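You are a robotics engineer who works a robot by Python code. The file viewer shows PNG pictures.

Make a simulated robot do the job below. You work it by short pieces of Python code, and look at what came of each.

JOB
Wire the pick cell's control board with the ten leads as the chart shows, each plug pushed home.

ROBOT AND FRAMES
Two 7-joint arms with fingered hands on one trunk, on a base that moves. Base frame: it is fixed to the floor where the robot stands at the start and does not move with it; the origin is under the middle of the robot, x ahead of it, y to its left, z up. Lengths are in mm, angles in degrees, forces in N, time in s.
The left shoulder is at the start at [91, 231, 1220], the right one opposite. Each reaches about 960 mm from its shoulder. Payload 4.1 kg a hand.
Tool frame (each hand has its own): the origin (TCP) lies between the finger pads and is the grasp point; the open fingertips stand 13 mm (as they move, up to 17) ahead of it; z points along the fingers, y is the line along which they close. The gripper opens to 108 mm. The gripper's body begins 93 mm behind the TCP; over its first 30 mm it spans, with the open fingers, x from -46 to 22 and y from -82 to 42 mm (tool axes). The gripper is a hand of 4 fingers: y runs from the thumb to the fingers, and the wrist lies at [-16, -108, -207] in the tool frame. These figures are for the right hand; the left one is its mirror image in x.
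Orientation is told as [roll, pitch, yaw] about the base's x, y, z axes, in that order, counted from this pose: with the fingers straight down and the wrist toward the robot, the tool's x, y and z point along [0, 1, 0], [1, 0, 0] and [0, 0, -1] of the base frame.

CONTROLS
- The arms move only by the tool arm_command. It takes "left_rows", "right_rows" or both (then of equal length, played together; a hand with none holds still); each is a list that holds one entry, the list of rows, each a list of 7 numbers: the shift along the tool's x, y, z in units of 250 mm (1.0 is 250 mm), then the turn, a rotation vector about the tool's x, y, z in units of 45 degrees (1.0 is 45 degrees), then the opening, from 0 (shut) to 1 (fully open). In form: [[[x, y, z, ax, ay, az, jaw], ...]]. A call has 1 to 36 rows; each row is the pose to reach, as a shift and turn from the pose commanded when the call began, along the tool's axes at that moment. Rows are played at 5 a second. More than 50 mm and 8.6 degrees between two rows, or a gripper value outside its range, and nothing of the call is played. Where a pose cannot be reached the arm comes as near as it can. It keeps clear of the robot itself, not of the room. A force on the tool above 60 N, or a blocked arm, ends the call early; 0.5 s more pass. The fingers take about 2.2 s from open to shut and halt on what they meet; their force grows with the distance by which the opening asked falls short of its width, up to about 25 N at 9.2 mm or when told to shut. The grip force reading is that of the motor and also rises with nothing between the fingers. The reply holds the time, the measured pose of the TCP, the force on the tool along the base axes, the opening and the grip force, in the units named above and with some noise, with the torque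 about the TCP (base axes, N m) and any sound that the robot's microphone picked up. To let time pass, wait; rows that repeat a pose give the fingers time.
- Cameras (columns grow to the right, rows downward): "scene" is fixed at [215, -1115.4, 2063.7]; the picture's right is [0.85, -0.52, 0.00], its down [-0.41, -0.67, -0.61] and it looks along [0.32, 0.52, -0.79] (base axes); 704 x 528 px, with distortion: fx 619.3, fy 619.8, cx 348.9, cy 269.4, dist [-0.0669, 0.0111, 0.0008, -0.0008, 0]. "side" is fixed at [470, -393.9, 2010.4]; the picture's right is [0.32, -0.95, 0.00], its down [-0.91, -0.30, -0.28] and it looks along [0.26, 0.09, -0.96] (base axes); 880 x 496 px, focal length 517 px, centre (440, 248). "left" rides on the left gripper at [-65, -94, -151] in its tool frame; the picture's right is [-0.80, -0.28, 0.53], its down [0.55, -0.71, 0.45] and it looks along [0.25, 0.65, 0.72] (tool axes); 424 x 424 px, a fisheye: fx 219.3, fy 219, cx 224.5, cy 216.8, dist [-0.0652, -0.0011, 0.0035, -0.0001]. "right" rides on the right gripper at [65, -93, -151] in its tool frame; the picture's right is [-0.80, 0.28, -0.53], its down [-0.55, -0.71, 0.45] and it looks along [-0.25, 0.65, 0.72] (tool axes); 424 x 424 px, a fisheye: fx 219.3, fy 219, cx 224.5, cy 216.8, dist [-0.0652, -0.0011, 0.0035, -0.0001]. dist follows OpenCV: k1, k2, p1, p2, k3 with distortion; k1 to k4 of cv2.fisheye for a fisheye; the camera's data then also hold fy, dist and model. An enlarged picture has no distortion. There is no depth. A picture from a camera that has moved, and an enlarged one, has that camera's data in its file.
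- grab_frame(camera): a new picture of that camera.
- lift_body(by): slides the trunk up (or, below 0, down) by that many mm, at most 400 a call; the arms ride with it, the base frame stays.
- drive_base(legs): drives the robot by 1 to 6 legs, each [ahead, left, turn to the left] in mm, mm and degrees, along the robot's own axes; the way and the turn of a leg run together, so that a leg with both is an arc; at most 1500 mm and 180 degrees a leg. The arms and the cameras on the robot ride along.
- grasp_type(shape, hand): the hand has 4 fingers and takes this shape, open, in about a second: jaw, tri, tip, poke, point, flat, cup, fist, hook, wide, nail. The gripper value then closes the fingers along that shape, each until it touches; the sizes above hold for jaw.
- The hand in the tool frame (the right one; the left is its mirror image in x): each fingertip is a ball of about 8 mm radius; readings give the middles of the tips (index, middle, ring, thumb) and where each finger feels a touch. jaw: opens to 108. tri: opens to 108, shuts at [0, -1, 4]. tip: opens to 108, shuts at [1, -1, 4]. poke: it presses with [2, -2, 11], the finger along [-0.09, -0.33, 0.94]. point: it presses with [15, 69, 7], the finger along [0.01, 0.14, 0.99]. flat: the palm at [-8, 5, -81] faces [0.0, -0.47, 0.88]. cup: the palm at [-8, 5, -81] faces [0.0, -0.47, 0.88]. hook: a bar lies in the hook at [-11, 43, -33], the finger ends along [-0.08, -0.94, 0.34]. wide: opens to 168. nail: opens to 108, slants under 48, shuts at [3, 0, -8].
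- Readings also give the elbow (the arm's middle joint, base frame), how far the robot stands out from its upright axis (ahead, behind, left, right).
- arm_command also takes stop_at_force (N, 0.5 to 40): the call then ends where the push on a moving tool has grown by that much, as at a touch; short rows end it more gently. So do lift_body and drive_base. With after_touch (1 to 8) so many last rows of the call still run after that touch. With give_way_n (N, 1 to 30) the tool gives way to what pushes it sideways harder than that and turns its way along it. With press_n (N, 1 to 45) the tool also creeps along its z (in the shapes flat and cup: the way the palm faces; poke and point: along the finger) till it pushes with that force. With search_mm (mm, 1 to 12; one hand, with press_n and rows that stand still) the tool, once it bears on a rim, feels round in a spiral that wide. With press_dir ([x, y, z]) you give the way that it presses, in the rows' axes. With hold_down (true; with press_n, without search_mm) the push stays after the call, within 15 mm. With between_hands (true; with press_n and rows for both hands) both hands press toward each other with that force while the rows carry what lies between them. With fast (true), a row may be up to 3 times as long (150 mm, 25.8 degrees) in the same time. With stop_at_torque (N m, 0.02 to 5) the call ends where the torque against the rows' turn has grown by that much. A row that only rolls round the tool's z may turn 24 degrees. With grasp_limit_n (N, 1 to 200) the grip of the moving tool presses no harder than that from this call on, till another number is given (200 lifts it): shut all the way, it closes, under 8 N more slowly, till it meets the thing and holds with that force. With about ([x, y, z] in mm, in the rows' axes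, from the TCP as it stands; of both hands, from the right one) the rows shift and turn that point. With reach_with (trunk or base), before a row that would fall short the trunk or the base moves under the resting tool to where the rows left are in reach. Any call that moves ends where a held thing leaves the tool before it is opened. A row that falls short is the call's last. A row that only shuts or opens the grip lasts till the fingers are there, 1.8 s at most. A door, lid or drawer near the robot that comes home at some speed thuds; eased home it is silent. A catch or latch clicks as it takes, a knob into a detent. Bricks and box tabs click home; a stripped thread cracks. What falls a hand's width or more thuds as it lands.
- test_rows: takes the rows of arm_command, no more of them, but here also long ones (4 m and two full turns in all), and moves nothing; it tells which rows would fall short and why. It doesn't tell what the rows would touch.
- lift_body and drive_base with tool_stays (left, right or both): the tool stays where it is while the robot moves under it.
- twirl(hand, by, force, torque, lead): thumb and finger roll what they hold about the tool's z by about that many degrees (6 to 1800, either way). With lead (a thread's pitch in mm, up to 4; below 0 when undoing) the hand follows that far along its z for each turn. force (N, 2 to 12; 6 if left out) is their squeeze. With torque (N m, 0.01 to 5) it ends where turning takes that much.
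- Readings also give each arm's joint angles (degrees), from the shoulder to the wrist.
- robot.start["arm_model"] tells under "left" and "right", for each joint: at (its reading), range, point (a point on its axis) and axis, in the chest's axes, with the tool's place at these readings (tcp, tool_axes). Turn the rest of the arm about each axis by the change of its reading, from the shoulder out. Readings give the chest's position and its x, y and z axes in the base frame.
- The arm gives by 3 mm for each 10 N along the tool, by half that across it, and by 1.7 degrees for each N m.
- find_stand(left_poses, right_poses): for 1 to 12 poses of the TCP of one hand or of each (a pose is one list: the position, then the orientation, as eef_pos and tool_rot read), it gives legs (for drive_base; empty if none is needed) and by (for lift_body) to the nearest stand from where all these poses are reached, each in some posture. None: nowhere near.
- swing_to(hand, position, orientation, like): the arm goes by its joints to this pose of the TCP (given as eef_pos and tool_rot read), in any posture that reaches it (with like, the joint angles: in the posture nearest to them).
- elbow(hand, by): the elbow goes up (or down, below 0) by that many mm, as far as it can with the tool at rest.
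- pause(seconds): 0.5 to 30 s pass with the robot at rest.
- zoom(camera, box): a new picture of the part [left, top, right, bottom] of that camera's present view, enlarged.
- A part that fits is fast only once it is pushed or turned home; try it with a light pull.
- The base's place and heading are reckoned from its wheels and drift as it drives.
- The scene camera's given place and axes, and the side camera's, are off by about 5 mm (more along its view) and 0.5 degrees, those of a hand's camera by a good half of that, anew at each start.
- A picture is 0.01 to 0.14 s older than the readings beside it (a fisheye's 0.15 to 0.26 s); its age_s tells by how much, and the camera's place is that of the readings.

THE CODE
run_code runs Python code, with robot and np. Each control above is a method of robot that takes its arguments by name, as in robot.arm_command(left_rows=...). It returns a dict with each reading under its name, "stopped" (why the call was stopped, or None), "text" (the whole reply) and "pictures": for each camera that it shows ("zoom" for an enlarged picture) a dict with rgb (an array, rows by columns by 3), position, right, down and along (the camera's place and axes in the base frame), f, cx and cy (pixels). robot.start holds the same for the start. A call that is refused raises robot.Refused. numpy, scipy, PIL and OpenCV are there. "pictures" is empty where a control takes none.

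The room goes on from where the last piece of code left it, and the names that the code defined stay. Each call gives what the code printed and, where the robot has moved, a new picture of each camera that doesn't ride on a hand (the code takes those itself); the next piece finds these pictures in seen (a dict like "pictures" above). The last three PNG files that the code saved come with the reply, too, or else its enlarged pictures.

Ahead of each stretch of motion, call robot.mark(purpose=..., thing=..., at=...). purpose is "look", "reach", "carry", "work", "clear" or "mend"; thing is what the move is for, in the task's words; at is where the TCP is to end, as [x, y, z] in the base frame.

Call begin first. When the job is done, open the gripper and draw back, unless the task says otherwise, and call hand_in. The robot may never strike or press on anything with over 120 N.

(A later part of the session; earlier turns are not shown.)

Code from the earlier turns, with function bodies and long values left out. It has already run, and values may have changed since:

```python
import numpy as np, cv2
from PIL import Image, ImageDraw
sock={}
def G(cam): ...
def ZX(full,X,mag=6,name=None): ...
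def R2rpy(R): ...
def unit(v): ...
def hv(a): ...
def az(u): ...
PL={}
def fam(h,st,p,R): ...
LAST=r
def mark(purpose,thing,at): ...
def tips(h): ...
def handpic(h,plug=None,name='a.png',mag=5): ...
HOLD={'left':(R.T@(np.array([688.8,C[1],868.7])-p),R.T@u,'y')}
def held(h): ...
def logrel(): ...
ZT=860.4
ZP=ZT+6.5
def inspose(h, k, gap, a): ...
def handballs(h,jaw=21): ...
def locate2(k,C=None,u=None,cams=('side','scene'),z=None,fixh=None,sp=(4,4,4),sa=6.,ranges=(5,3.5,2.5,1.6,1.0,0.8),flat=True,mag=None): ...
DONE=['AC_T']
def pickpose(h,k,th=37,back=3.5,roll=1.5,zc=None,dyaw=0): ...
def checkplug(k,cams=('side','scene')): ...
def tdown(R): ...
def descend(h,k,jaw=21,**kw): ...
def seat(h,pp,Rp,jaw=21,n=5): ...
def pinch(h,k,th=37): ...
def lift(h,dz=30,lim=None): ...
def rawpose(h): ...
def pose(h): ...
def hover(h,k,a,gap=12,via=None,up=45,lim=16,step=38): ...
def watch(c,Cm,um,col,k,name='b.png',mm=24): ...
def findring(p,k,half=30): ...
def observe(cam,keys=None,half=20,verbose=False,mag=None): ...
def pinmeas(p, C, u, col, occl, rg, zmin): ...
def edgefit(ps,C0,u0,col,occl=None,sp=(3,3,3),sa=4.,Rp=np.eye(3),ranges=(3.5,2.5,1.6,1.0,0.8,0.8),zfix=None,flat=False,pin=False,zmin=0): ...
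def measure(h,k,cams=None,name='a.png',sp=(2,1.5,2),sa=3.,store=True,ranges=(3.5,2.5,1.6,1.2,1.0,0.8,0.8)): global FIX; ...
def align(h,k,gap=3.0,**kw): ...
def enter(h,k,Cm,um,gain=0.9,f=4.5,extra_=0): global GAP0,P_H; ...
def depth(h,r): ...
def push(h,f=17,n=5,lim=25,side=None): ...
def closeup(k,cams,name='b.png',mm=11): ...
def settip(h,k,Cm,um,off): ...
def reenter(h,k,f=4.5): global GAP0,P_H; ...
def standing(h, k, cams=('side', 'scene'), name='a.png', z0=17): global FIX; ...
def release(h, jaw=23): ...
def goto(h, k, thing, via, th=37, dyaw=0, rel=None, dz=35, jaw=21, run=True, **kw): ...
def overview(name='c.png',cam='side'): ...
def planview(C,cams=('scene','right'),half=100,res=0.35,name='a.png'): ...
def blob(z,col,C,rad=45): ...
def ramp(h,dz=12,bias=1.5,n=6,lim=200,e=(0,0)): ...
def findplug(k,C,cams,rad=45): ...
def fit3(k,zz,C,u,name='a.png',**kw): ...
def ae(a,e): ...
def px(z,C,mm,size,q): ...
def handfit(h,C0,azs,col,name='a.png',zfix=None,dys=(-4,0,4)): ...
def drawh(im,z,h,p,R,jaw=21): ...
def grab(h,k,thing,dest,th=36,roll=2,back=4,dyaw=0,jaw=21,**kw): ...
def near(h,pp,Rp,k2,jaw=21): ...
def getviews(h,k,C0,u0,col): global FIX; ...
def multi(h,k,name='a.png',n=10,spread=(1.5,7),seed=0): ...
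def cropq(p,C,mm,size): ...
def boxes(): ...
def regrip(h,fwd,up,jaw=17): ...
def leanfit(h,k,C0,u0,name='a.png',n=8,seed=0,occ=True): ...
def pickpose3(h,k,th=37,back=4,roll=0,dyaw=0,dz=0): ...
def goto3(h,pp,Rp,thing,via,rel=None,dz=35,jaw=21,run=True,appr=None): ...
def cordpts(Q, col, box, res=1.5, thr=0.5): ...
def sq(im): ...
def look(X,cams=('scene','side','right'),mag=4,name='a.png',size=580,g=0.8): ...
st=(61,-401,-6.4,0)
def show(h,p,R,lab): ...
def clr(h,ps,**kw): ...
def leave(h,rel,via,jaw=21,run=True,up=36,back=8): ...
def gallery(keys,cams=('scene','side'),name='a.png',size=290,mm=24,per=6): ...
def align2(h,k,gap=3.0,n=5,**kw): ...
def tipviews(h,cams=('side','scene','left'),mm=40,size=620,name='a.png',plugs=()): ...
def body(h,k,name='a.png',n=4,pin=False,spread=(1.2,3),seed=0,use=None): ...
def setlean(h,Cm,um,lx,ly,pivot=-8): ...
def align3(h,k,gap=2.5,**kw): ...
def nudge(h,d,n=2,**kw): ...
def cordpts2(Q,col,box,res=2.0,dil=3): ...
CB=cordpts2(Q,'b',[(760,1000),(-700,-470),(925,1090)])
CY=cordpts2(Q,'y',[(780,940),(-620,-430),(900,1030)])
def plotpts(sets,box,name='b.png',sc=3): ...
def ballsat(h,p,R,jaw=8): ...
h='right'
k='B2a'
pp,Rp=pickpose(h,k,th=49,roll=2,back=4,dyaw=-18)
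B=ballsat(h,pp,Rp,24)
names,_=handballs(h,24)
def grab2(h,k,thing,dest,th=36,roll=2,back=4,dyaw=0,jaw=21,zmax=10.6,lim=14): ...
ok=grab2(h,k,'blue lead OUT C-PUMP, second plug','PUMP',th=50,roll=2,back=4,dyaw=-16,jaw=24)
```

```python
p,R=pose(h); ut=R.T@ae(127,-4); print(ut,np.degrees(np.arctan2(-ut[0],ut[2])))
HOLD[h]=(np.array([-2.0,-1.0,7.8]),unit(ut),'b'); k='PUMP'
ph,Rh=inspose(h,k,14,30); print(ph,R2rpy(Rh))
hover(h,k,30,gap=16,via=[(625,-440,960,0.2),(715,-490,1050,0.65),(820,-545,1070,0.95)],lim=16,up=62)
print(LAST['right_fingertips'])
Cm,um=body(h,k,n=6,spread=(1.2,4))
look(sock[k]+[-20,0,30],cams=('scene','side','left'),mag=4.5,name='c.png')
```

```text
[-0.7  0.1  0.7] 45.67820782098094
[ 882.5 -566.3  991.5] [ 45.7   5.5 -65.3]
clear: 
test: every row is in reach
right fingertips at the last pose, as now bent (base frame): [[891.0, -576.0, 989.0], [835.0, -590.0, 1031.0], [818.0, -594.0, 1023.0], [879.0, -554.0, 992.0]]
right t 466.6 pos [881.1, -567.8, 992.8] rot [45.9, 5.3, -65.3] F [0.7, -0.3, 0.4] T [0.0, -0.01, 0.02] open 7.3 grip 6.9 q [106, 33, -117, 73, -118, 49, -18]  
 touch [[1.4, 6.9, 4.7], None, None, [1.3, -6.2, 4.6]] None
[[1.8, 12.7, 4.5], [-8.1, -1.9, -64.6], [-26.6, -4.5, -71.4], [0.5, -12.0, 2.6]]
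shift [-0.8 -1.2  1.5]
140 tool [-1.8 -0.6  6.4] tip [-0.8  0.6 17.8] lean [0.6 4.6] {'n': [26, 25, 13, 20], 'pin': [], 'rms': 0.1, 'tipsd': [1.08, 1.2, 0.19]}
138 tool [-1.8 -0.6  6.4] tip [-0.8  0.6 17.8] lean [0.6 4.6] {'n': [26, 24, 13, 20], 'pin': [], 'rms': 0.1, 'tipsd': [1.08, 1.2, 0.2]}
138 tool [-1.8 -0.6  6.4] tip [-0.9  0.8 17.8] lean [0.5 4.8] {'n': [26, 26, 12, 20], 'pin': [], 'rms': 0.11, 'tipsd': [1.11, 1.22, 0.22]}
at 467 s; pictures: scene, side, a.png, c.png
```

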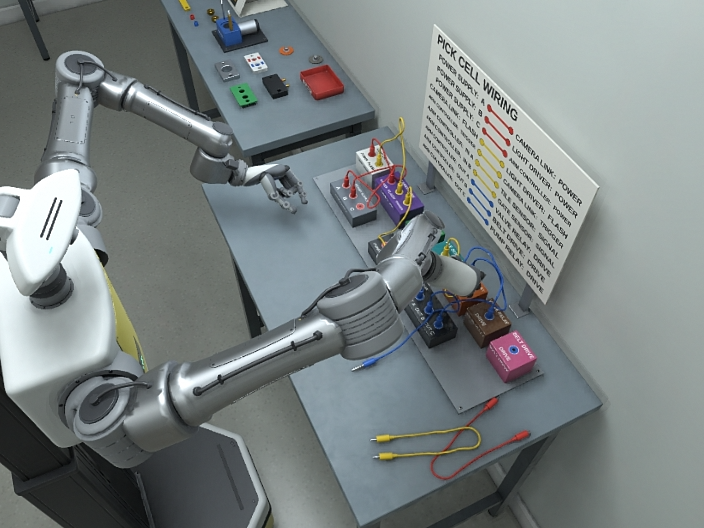

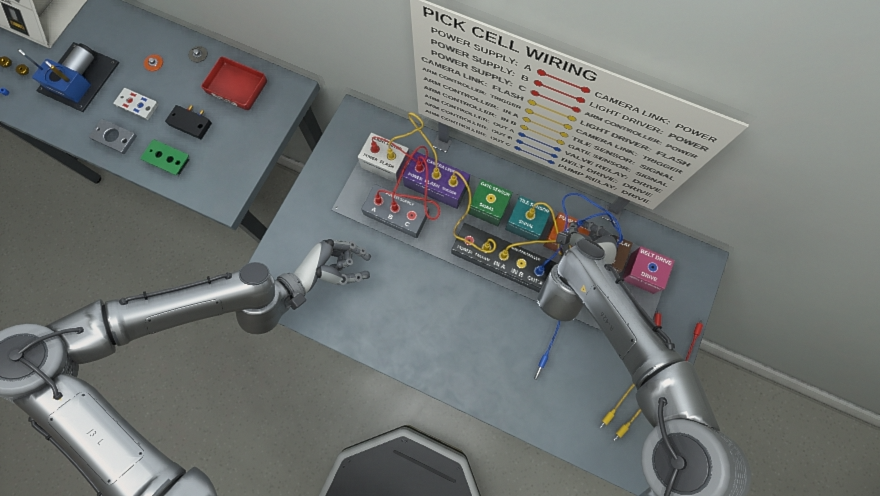

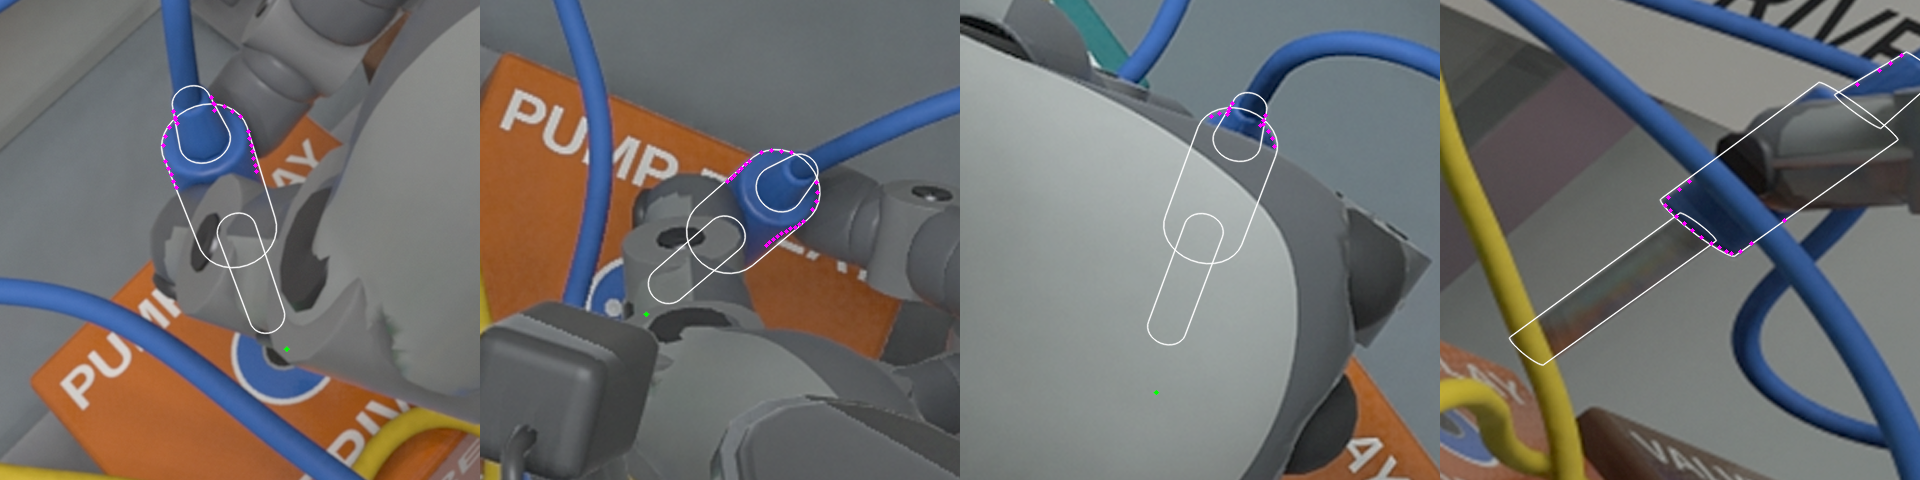

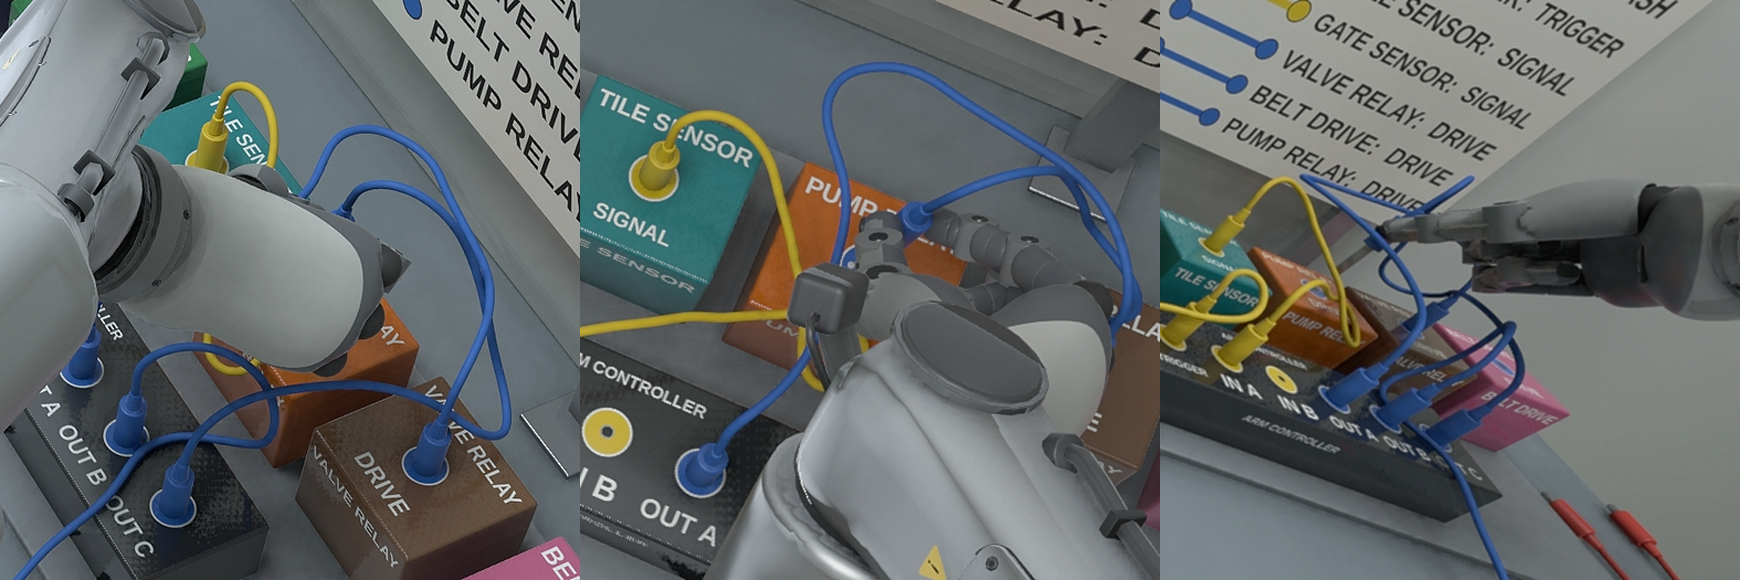

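```python
Cm,um=align3(h,k,gap=3)
closeup(k,('right','left','side'))
```

```text
right t 467.9 pos [883.3, -563.6, 978.3] rot [43.1, 1.0, -65.4] F [-0.4, 0.3, 0.2] T [0.0, 0.02, -0.04] open 8.4 grip 6.9 q [106, 30, -118, 71, -119, 52, -20]  
[[2.2, 6.8, 5.2], None, None, [1.1, -6.0, 3.9]] [[1.8, 12.7, 4.5], [0.7, -12.0, 2.5]]
shift [-0.7 -1.2  0.1]
127 tool [-2.1 -0.3  6.8] tip [ 0.1 -0.5  1.7] lean [ 0.  -0.4] {'n': [27, 23, 1, 28], 'pin': [], 'rms': 0.12, 'tipsd': [0.99, 1.16, 0.19]}
126 tool [-2.1 -0.3  6.8] tip [ 0.1 -0.5  1.7] lean [ 0.  -0.4] {'n': [26, 23, 1, 28], 'pin': [], 'rms': 0.12, 'tipsd': [0.99, 1.17, 0.19]}
126 tool [-2.1 -0.4  6.8] tip [-0.2 -0.1  1.7] lean [-0.3 -0.1] {'n': [26, 23, 1, 28], 'pin': [], 'rms': 0.12, 'tipsd': [1.06, 1.23, 0.23]}
at 468 s; pictures: scene, side, a.png, b.png
```

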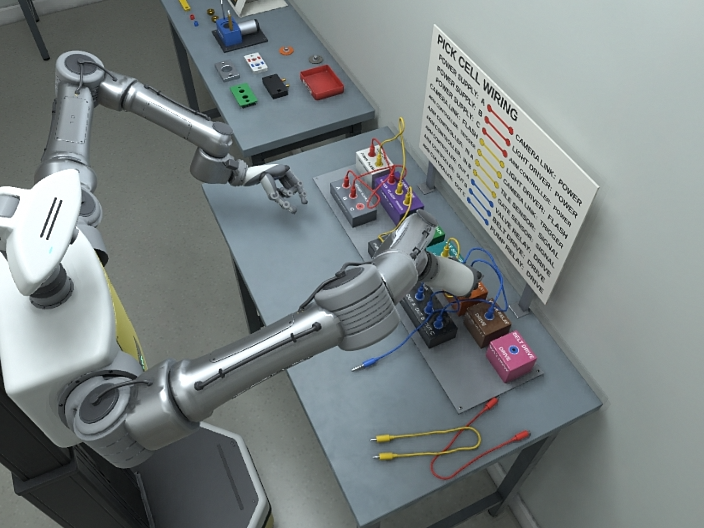

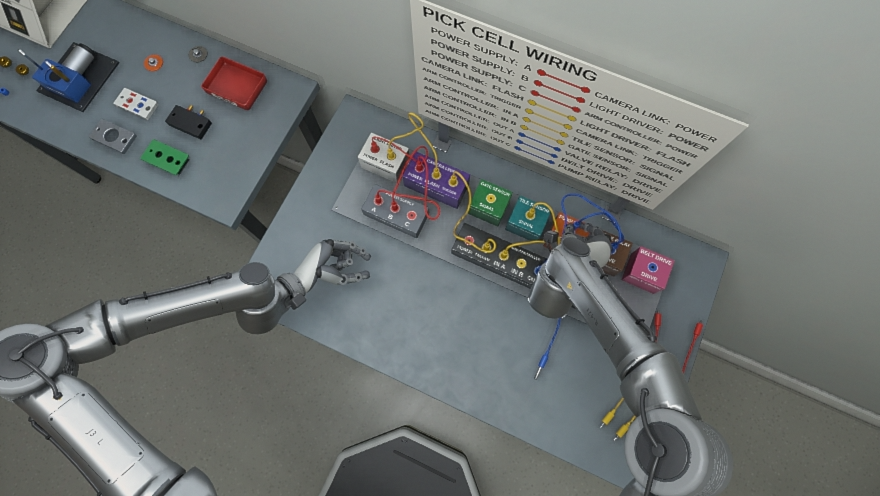

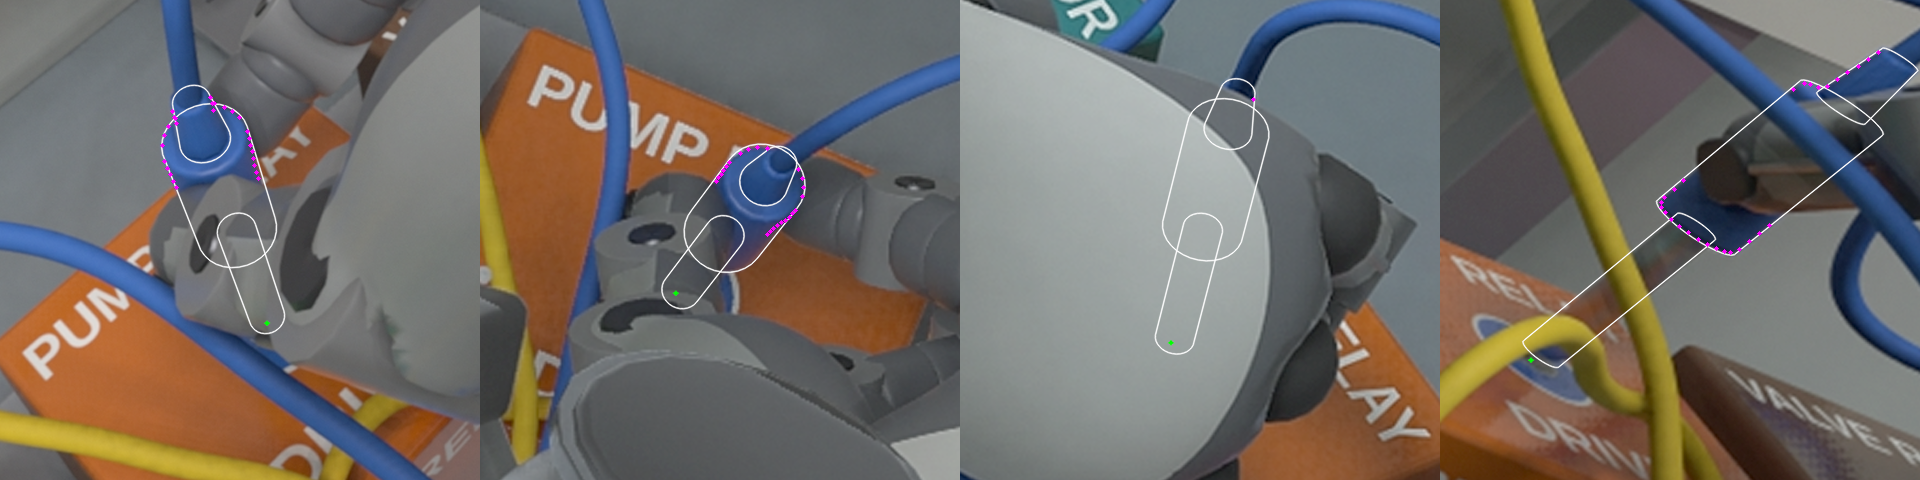

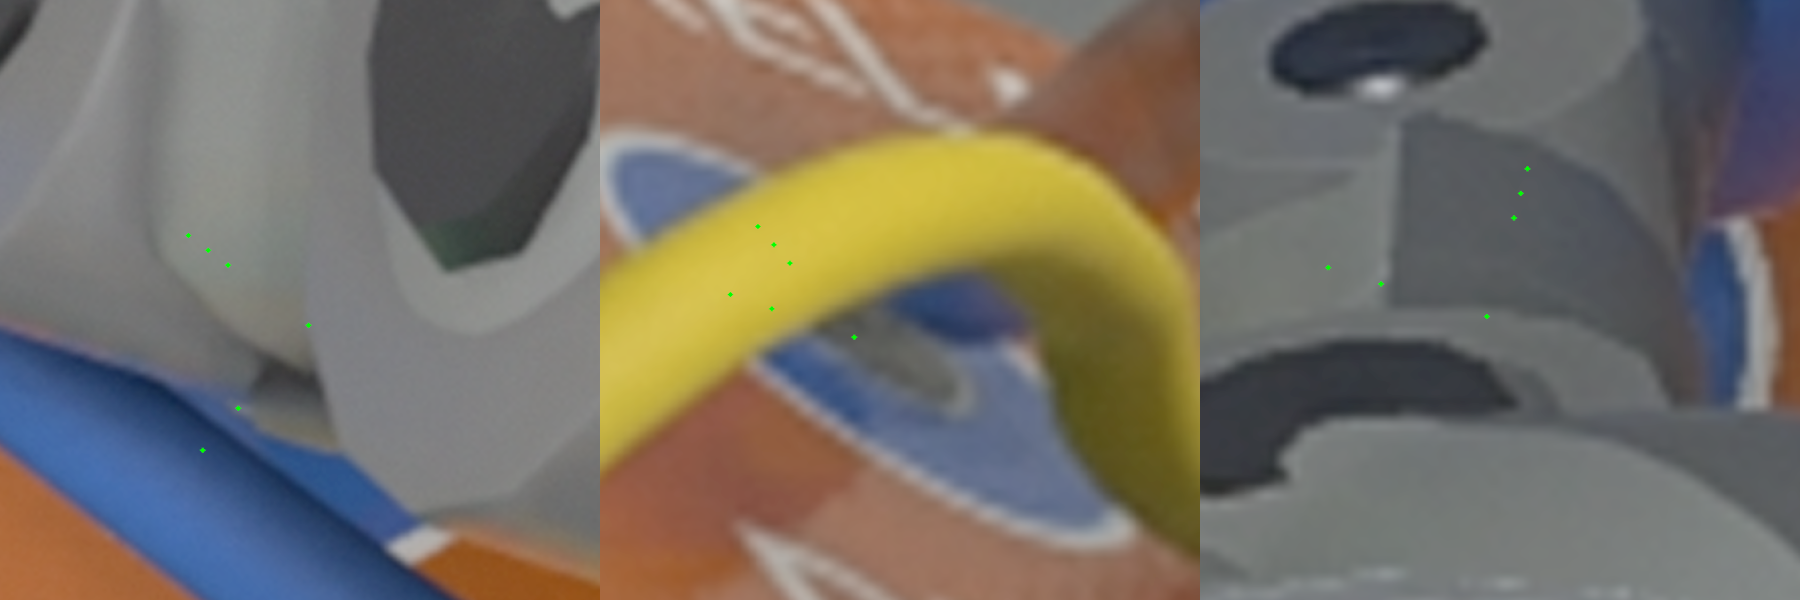

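```python
mark('work','blue lead OUT C-PUMP, plug into PUMP RELAY DRIVE',pose(h)[0]+[0,0,-32])
r=enter(h,k,Cm,um,gain=0.6); dp=depth(h,r)
C,d=standing(h,k,cams=('side',),z0=13+30-dp)
closeup(k,('left','side'),mm=16)
```

```text
right t 470.8 pos [884.2, -563.1, 961.7] rot [43.3, 1.2, -65.4] F [0.5, 0.4, -4.1] T [-0.01, 0.06, -0.01] open 7.7 grip 13.9 q [105, 29, -118, 70, -121, 51, -18] STOP stopped in row 12 (right hand): the force on the tool changed by as much as was asked; the commanded pose now lies on the row's line, as far along as the tool got
 depth by arm 15.2 shift [0.5 0.5] touch [[1.1, 7.0, 5.2], None, None, [2.4, -5.1, 4.7]] heard None mean None
 depth by arm 15.2 shift [0.5 0.5] touch [[1.1, 7.0, 5.2], None, None, [2.4, -5.1, 4.7]] heard None mean None
gap under shoulder 15.7 off [0.5 0.2] | plug from pinch: forward -0.4 side -0.3 up -3.9 [25, 22]
at 471 s; pictures: scene, side, a.png, b.png
```

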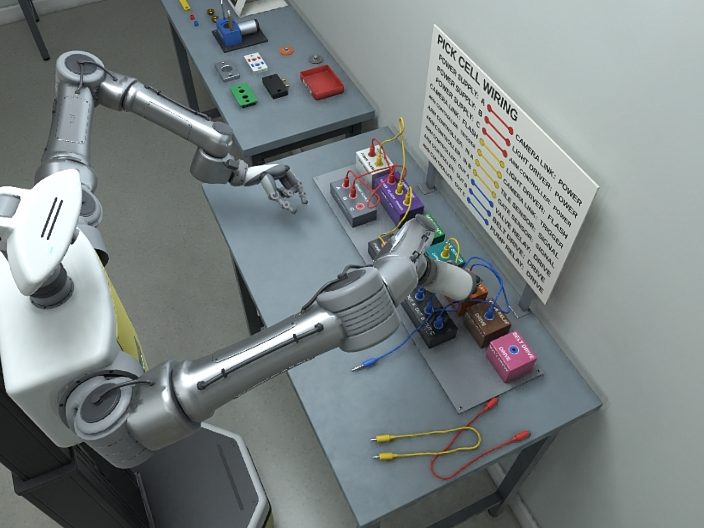

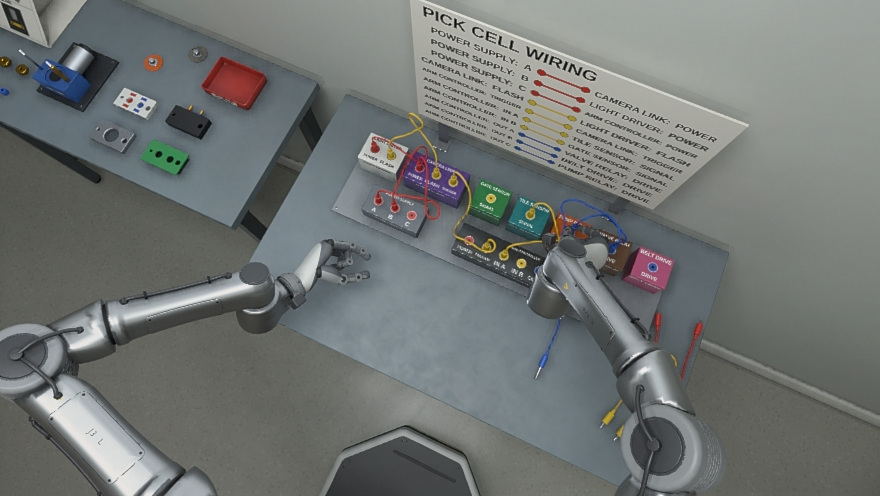

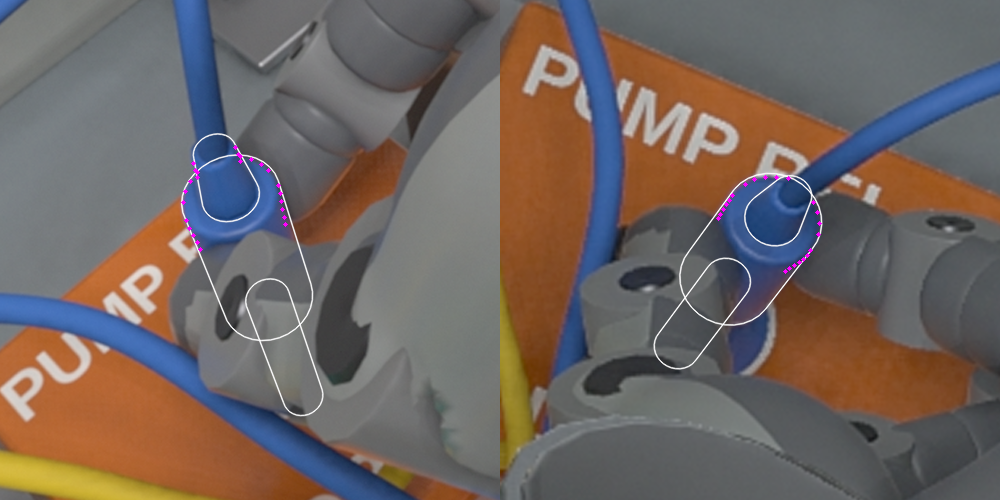

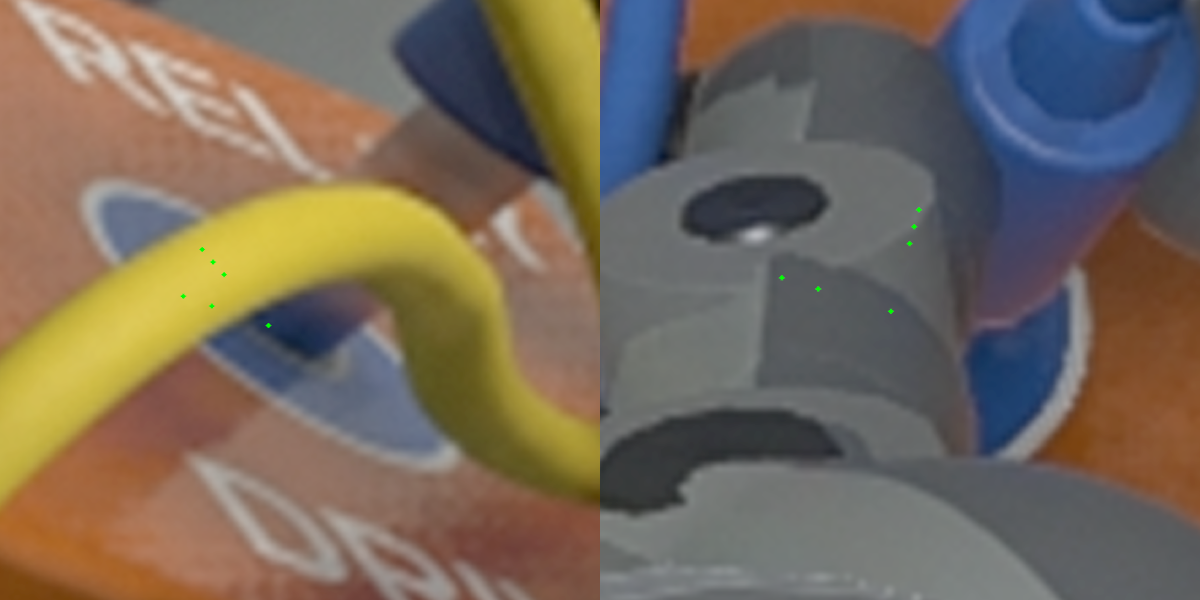

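```python
r=ramp(h,18,0.3,8); print(np.array(r['right_fingertips'])[[0,3]].tolist())
C,d=standing(h,k,cams=('side',),z0=13+6)
```

```text
right t 473.1 pos [882.3, -564.4, 950.0] rot [43.4, 1.3, -65.5] F [-3.7, -1.8, 11.6] T [-0.03, -0.03, -0.01] open 5.1 grip 25.4 q [103, 28, -118, 69, -122, 51, -18]  
 depth by arm 26.6 shift [-0.1 -1.4] touch [[2.2, 7.3, 6.4], None, None, [2.3, -5.3, 4.1]] heard None mean None
[[1.6, 11.1, 4.3], [1.3, -9.7, 2.9]]
gap under shoulder 5.9 off [0.5 0.2] | plug from pinch: forward 0.8 side -1.4 up -3.0 [24, 23]
at 473 s; pictures: scene, side, a.png
```

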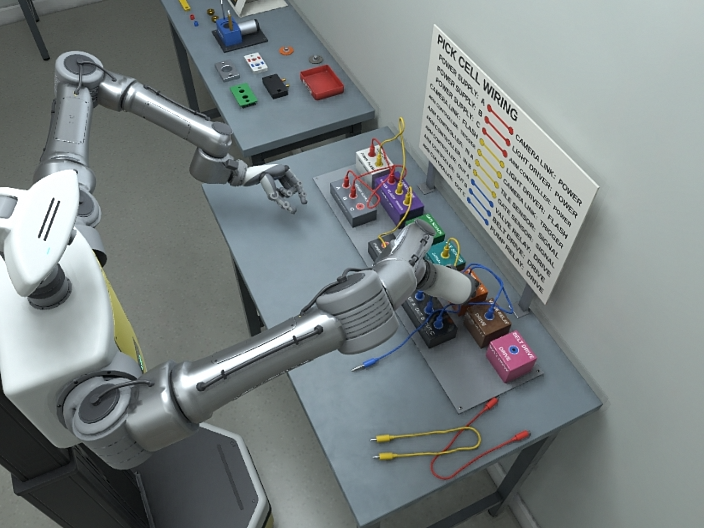

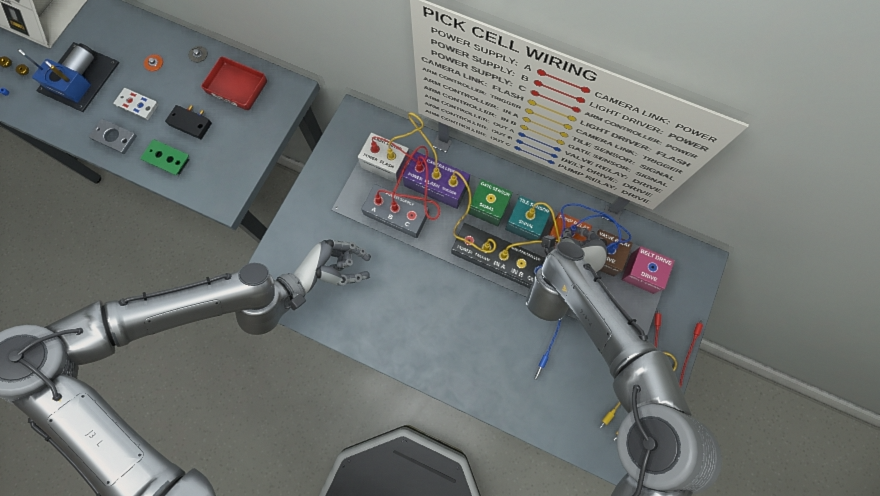

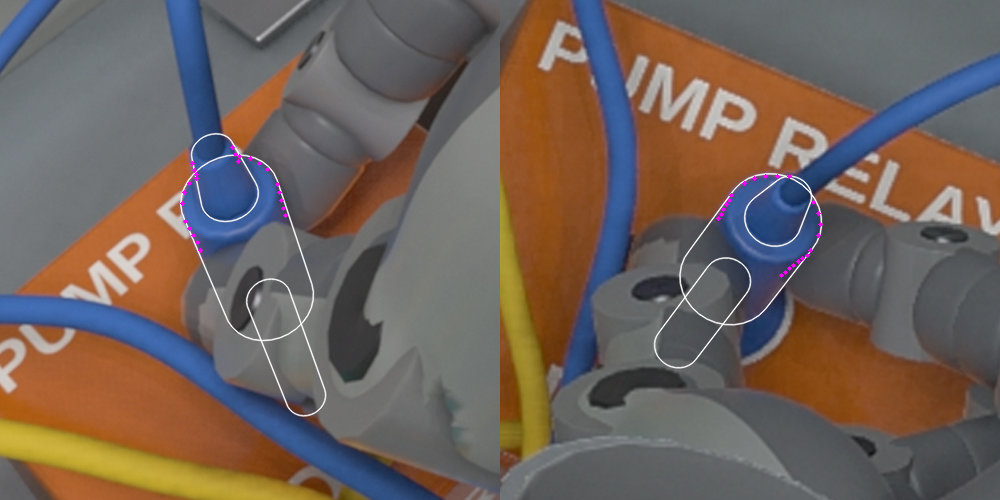

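```python
r=ramp(h,12.5,0.8,6); print(np.array(r['right_fingertips'])[[0,3]].tolist())
C,d=standing(h,k,cams=('side',),z0=13+1)
closeup(k,('left','side'),mm=16)
Image.fromarray(locate2('B3a',C=np.array([606,-588,ZP]),u=175,z=ZP)).save('c.png')
```

```text
right t 475.0 pos [882.8, -564.2, 944.0] rot [43.8, 1.1, -65.6] F [-5.8, -3.1, 21.8] T [-0.01, -0.09, 0.05] open 5.1 grip 25.5 q [102, 27, -118, 68, -122, 51, -17]  
 depth by arm 32.8 shift [-0.9  0.2] touch [[2.4, 7.5, 5.0], None, None, [2.2, -5.9, 3.9]] heard snap mean None
[[1.6, 11.1, 4.3], [1.3, -9.7, 2.9]]
gap under shoulder 0.2 off [0.5 0. ] | plug from pinch: forward 0.8 side -1.2 up -2.1 [26, 23]
B3a [ 606.2 -591.4  866.9] az 170.0 el 0.0 {'n': [57, 16], 'pin': [], 'rms': 0.1, 'tipsd': [0.14, 0.33, 0.18]}
at 475 s; pictures: scene, side, a.png, b.png, c.png
```

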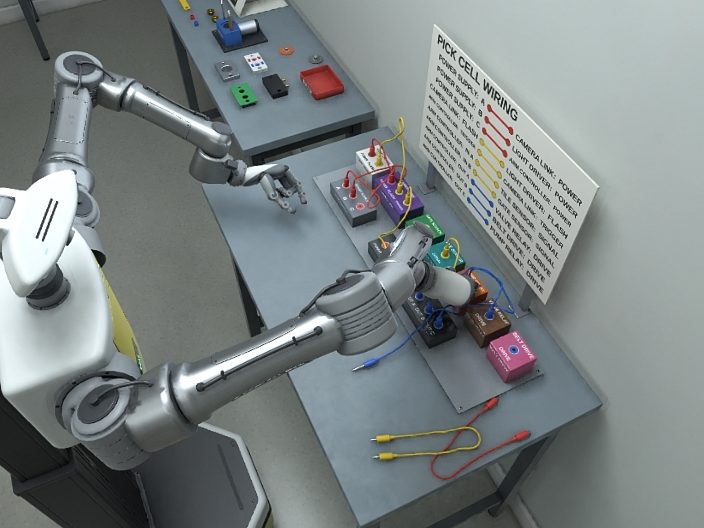

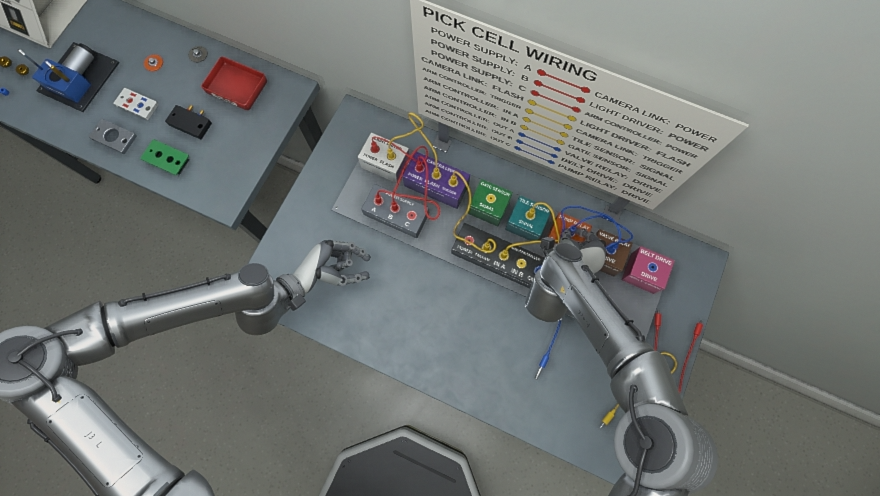

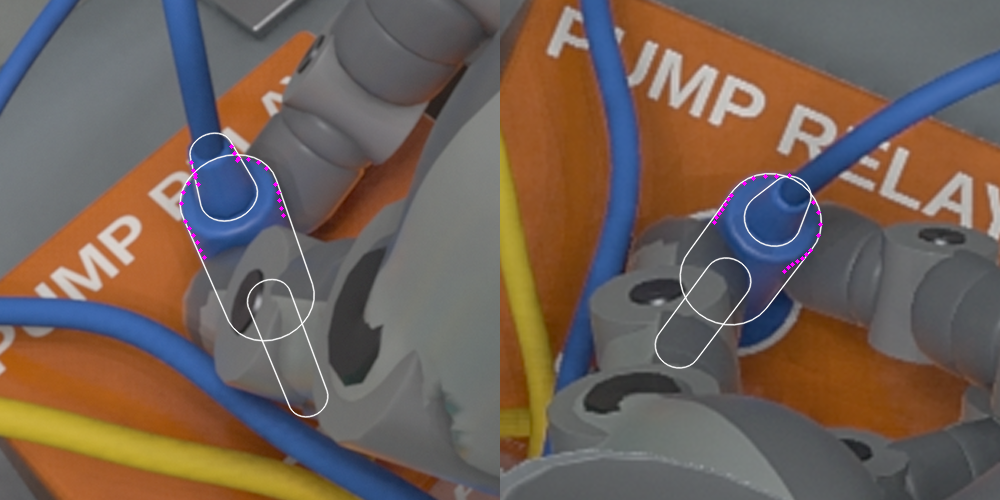

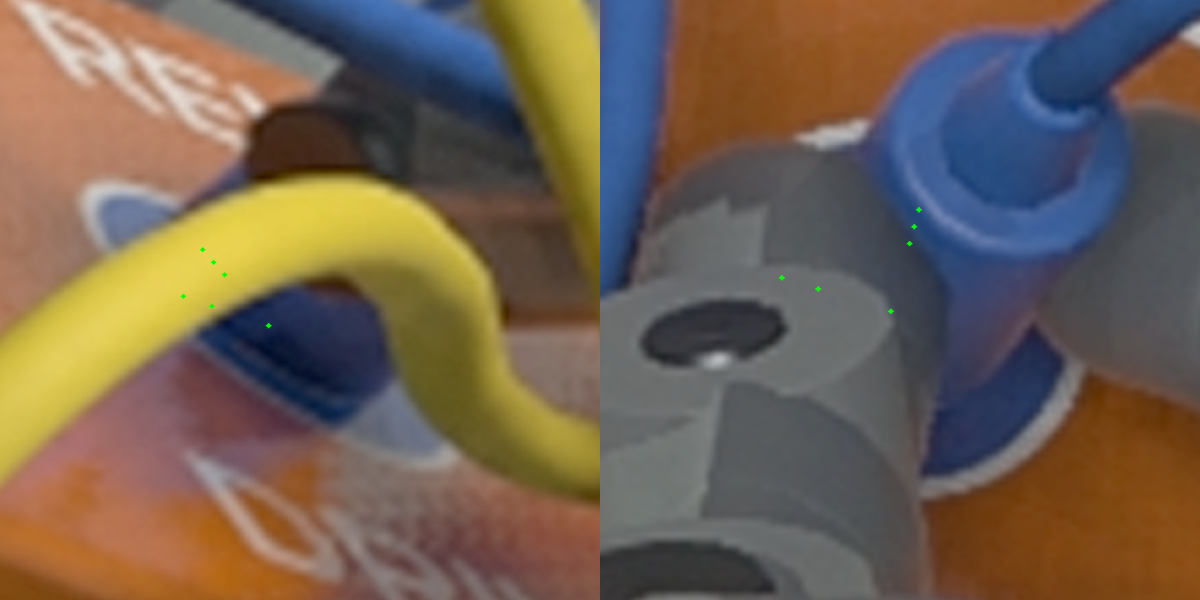

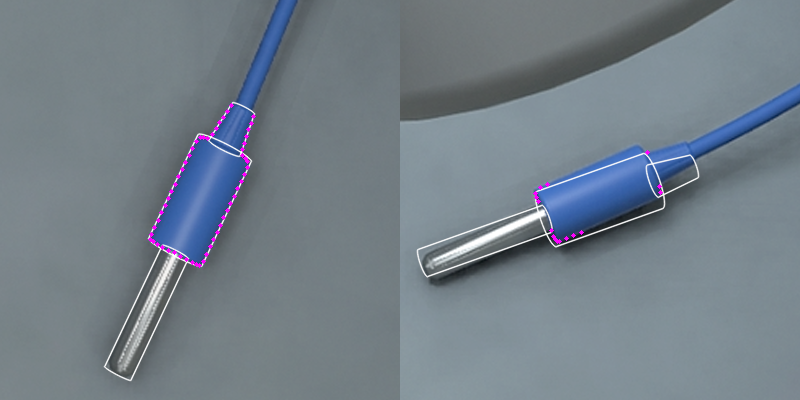

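```python
DONE.append('PUMP'); k='B3a'
X=PL[k][0]; zz=[ZX(G('side'),X,6),ZX(G('scene'),X,6)]
o=fit3(k,zz,X+[0,0,1.5],[ae(170,-6)])
PL3=PL[k]; PL[k]=(PL[k][0],hv(az(PL[k][1])))
for th in(44,50,54):
  for dy in(6,12,18,24):
    pp,Rp=pickpose(h,k,th=th,roll=2,back=4,dyaw=dy); f=fam(h,st,pp,Rp)
    print(th,dy,clr(h,(pp,Rp,24),show=5),round(f[0]),np.round(f[1]).astype(int).tolist() if f[1] is not None else None)
```

```text
B3a [ 605.5 -591.5  870. ] az 173.5 el -7.2 tip z 4.2 {'n': [57, 60], 'pin': [5, 4], 'rms': 0.29, 'tipsd': [0.13, 0.1, 0.32]}
44 6 clear: cam/AC -0@0, cam/plugOUT_A 5@0, cam/sleeveOUT_A 8@0, index/table 9@0, thumb/table 14@0 -9 None
44 12 clear: cam/AC -0@0, index/table 9@0, thumb/table 14@0, cam/plugIN_A 23@0, cam/plugOUT_A 24@0 1 [91, 13, -121, 41, -72, 114, -81]
44 18 clear: cam/AC 3@0, index/table 9@0, thumb/table 14@0 3 [92, 13, -121, 45, -75, 112, -83]
44 24 clear: index/table 9@0, thumb/table 14@0, cam/AC 14@0 6 [94, 13, -121, 49, -78, 109, -84]
50 6 clear: index/table 10@0, cam/plugOUT_A 11@0, cam/sleeveOUT_A 13@0, thumb/table 15@0, cam/AC 16@0 4 [92, 16, -120, 47, -69, 111, -71]
50 12 clear: index/table 10@0, thumb/table 15@0, cam/AC 16@0 6 [93, 16, -120, 50, -72, 109, -73]
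50 18 clear: index/table 10@0, thumb/table 15@0, cam/AC 21@0 8 [94, 16, -120, 53, -75, 107, -75]
50 24 clear: index/table 10@0, thumb/table 15@0 10 [96, 16, -120, 56, -78, 105, -77]
54 6 clear: index/table 11@0, thumb/table 16@0, cam/sleeveOUT_A 18@0, cam/plugOUT_A 19@0 8 [93, 19, -119, 52, -70, 107, -66]
54 12 clear: index/table 11@0, thumb/table 16@0 9 [94, 18, -119, 55, -73, 106, -69]
54 18 clear: index/table 11@0, thumb/table 16@0 11 [95, 18, -119, 58, -76, 104, -71]
54 24 clear: index/table 11@0, thumb/table 16@0 13 [96, 18, -119, 61, -79, 102, -72]
at 475 s; pictures: a.png
```

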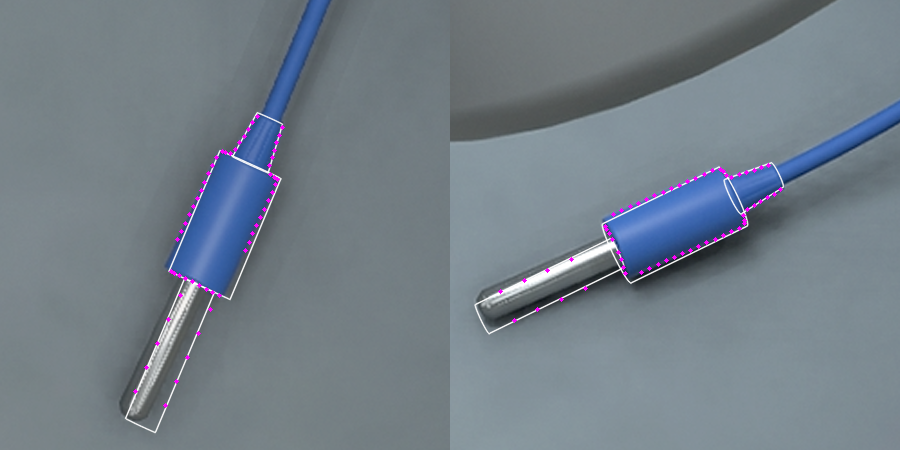

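```python
PL[k]=(np.array([606,-591.3,868.7]),hv(170.3))
r=goto(h,k,'blue lead OUT B-BELT, second plug',via=[(820,-590,1035,0.08),(720,-605,1020,0.4),(630,-598,975,0.88)],th=51,roll=2,back=4,dyaw=16,jaw=24,rel='blue plug in PUMP RELAY',run=True)
handpic(h,(PL[k][0],PL[k][1],'b'),mag=3.5)
tipviews(h,cams=('side','scene'),name='b.png',plugs=[(PL[k][0],PL[k][1],'b')],mm=50)
look([800,-580,945],cams=('scene','side','left'),mag=3.5,name='c.png')
```

```text
pick clear: index/table 10@0, thumb/table 16@0, cam/AC 19@0
way clear: 
test: every row is in reach
right fingertips at the last pose, as now bent (base frame): [[614.0, -603.0, 858.0], [647.0, -584.0, 916.0], [638.0, -583.0, 933.0], [612.0, -583.0, 858.0]]
right t 480.4 pos [613.1, -594.4, 905.9] rot [-39.1, -1.9, -83.7] F [0.2, -0.7, 0.8] T [-0.01, 0.02, 0.01] open 22.4 grip 0.1 q [100, 20, -124, 58, -67, 106, -72]
at 480 s; pictures: scene, side, a.png, b.png, c.png
```

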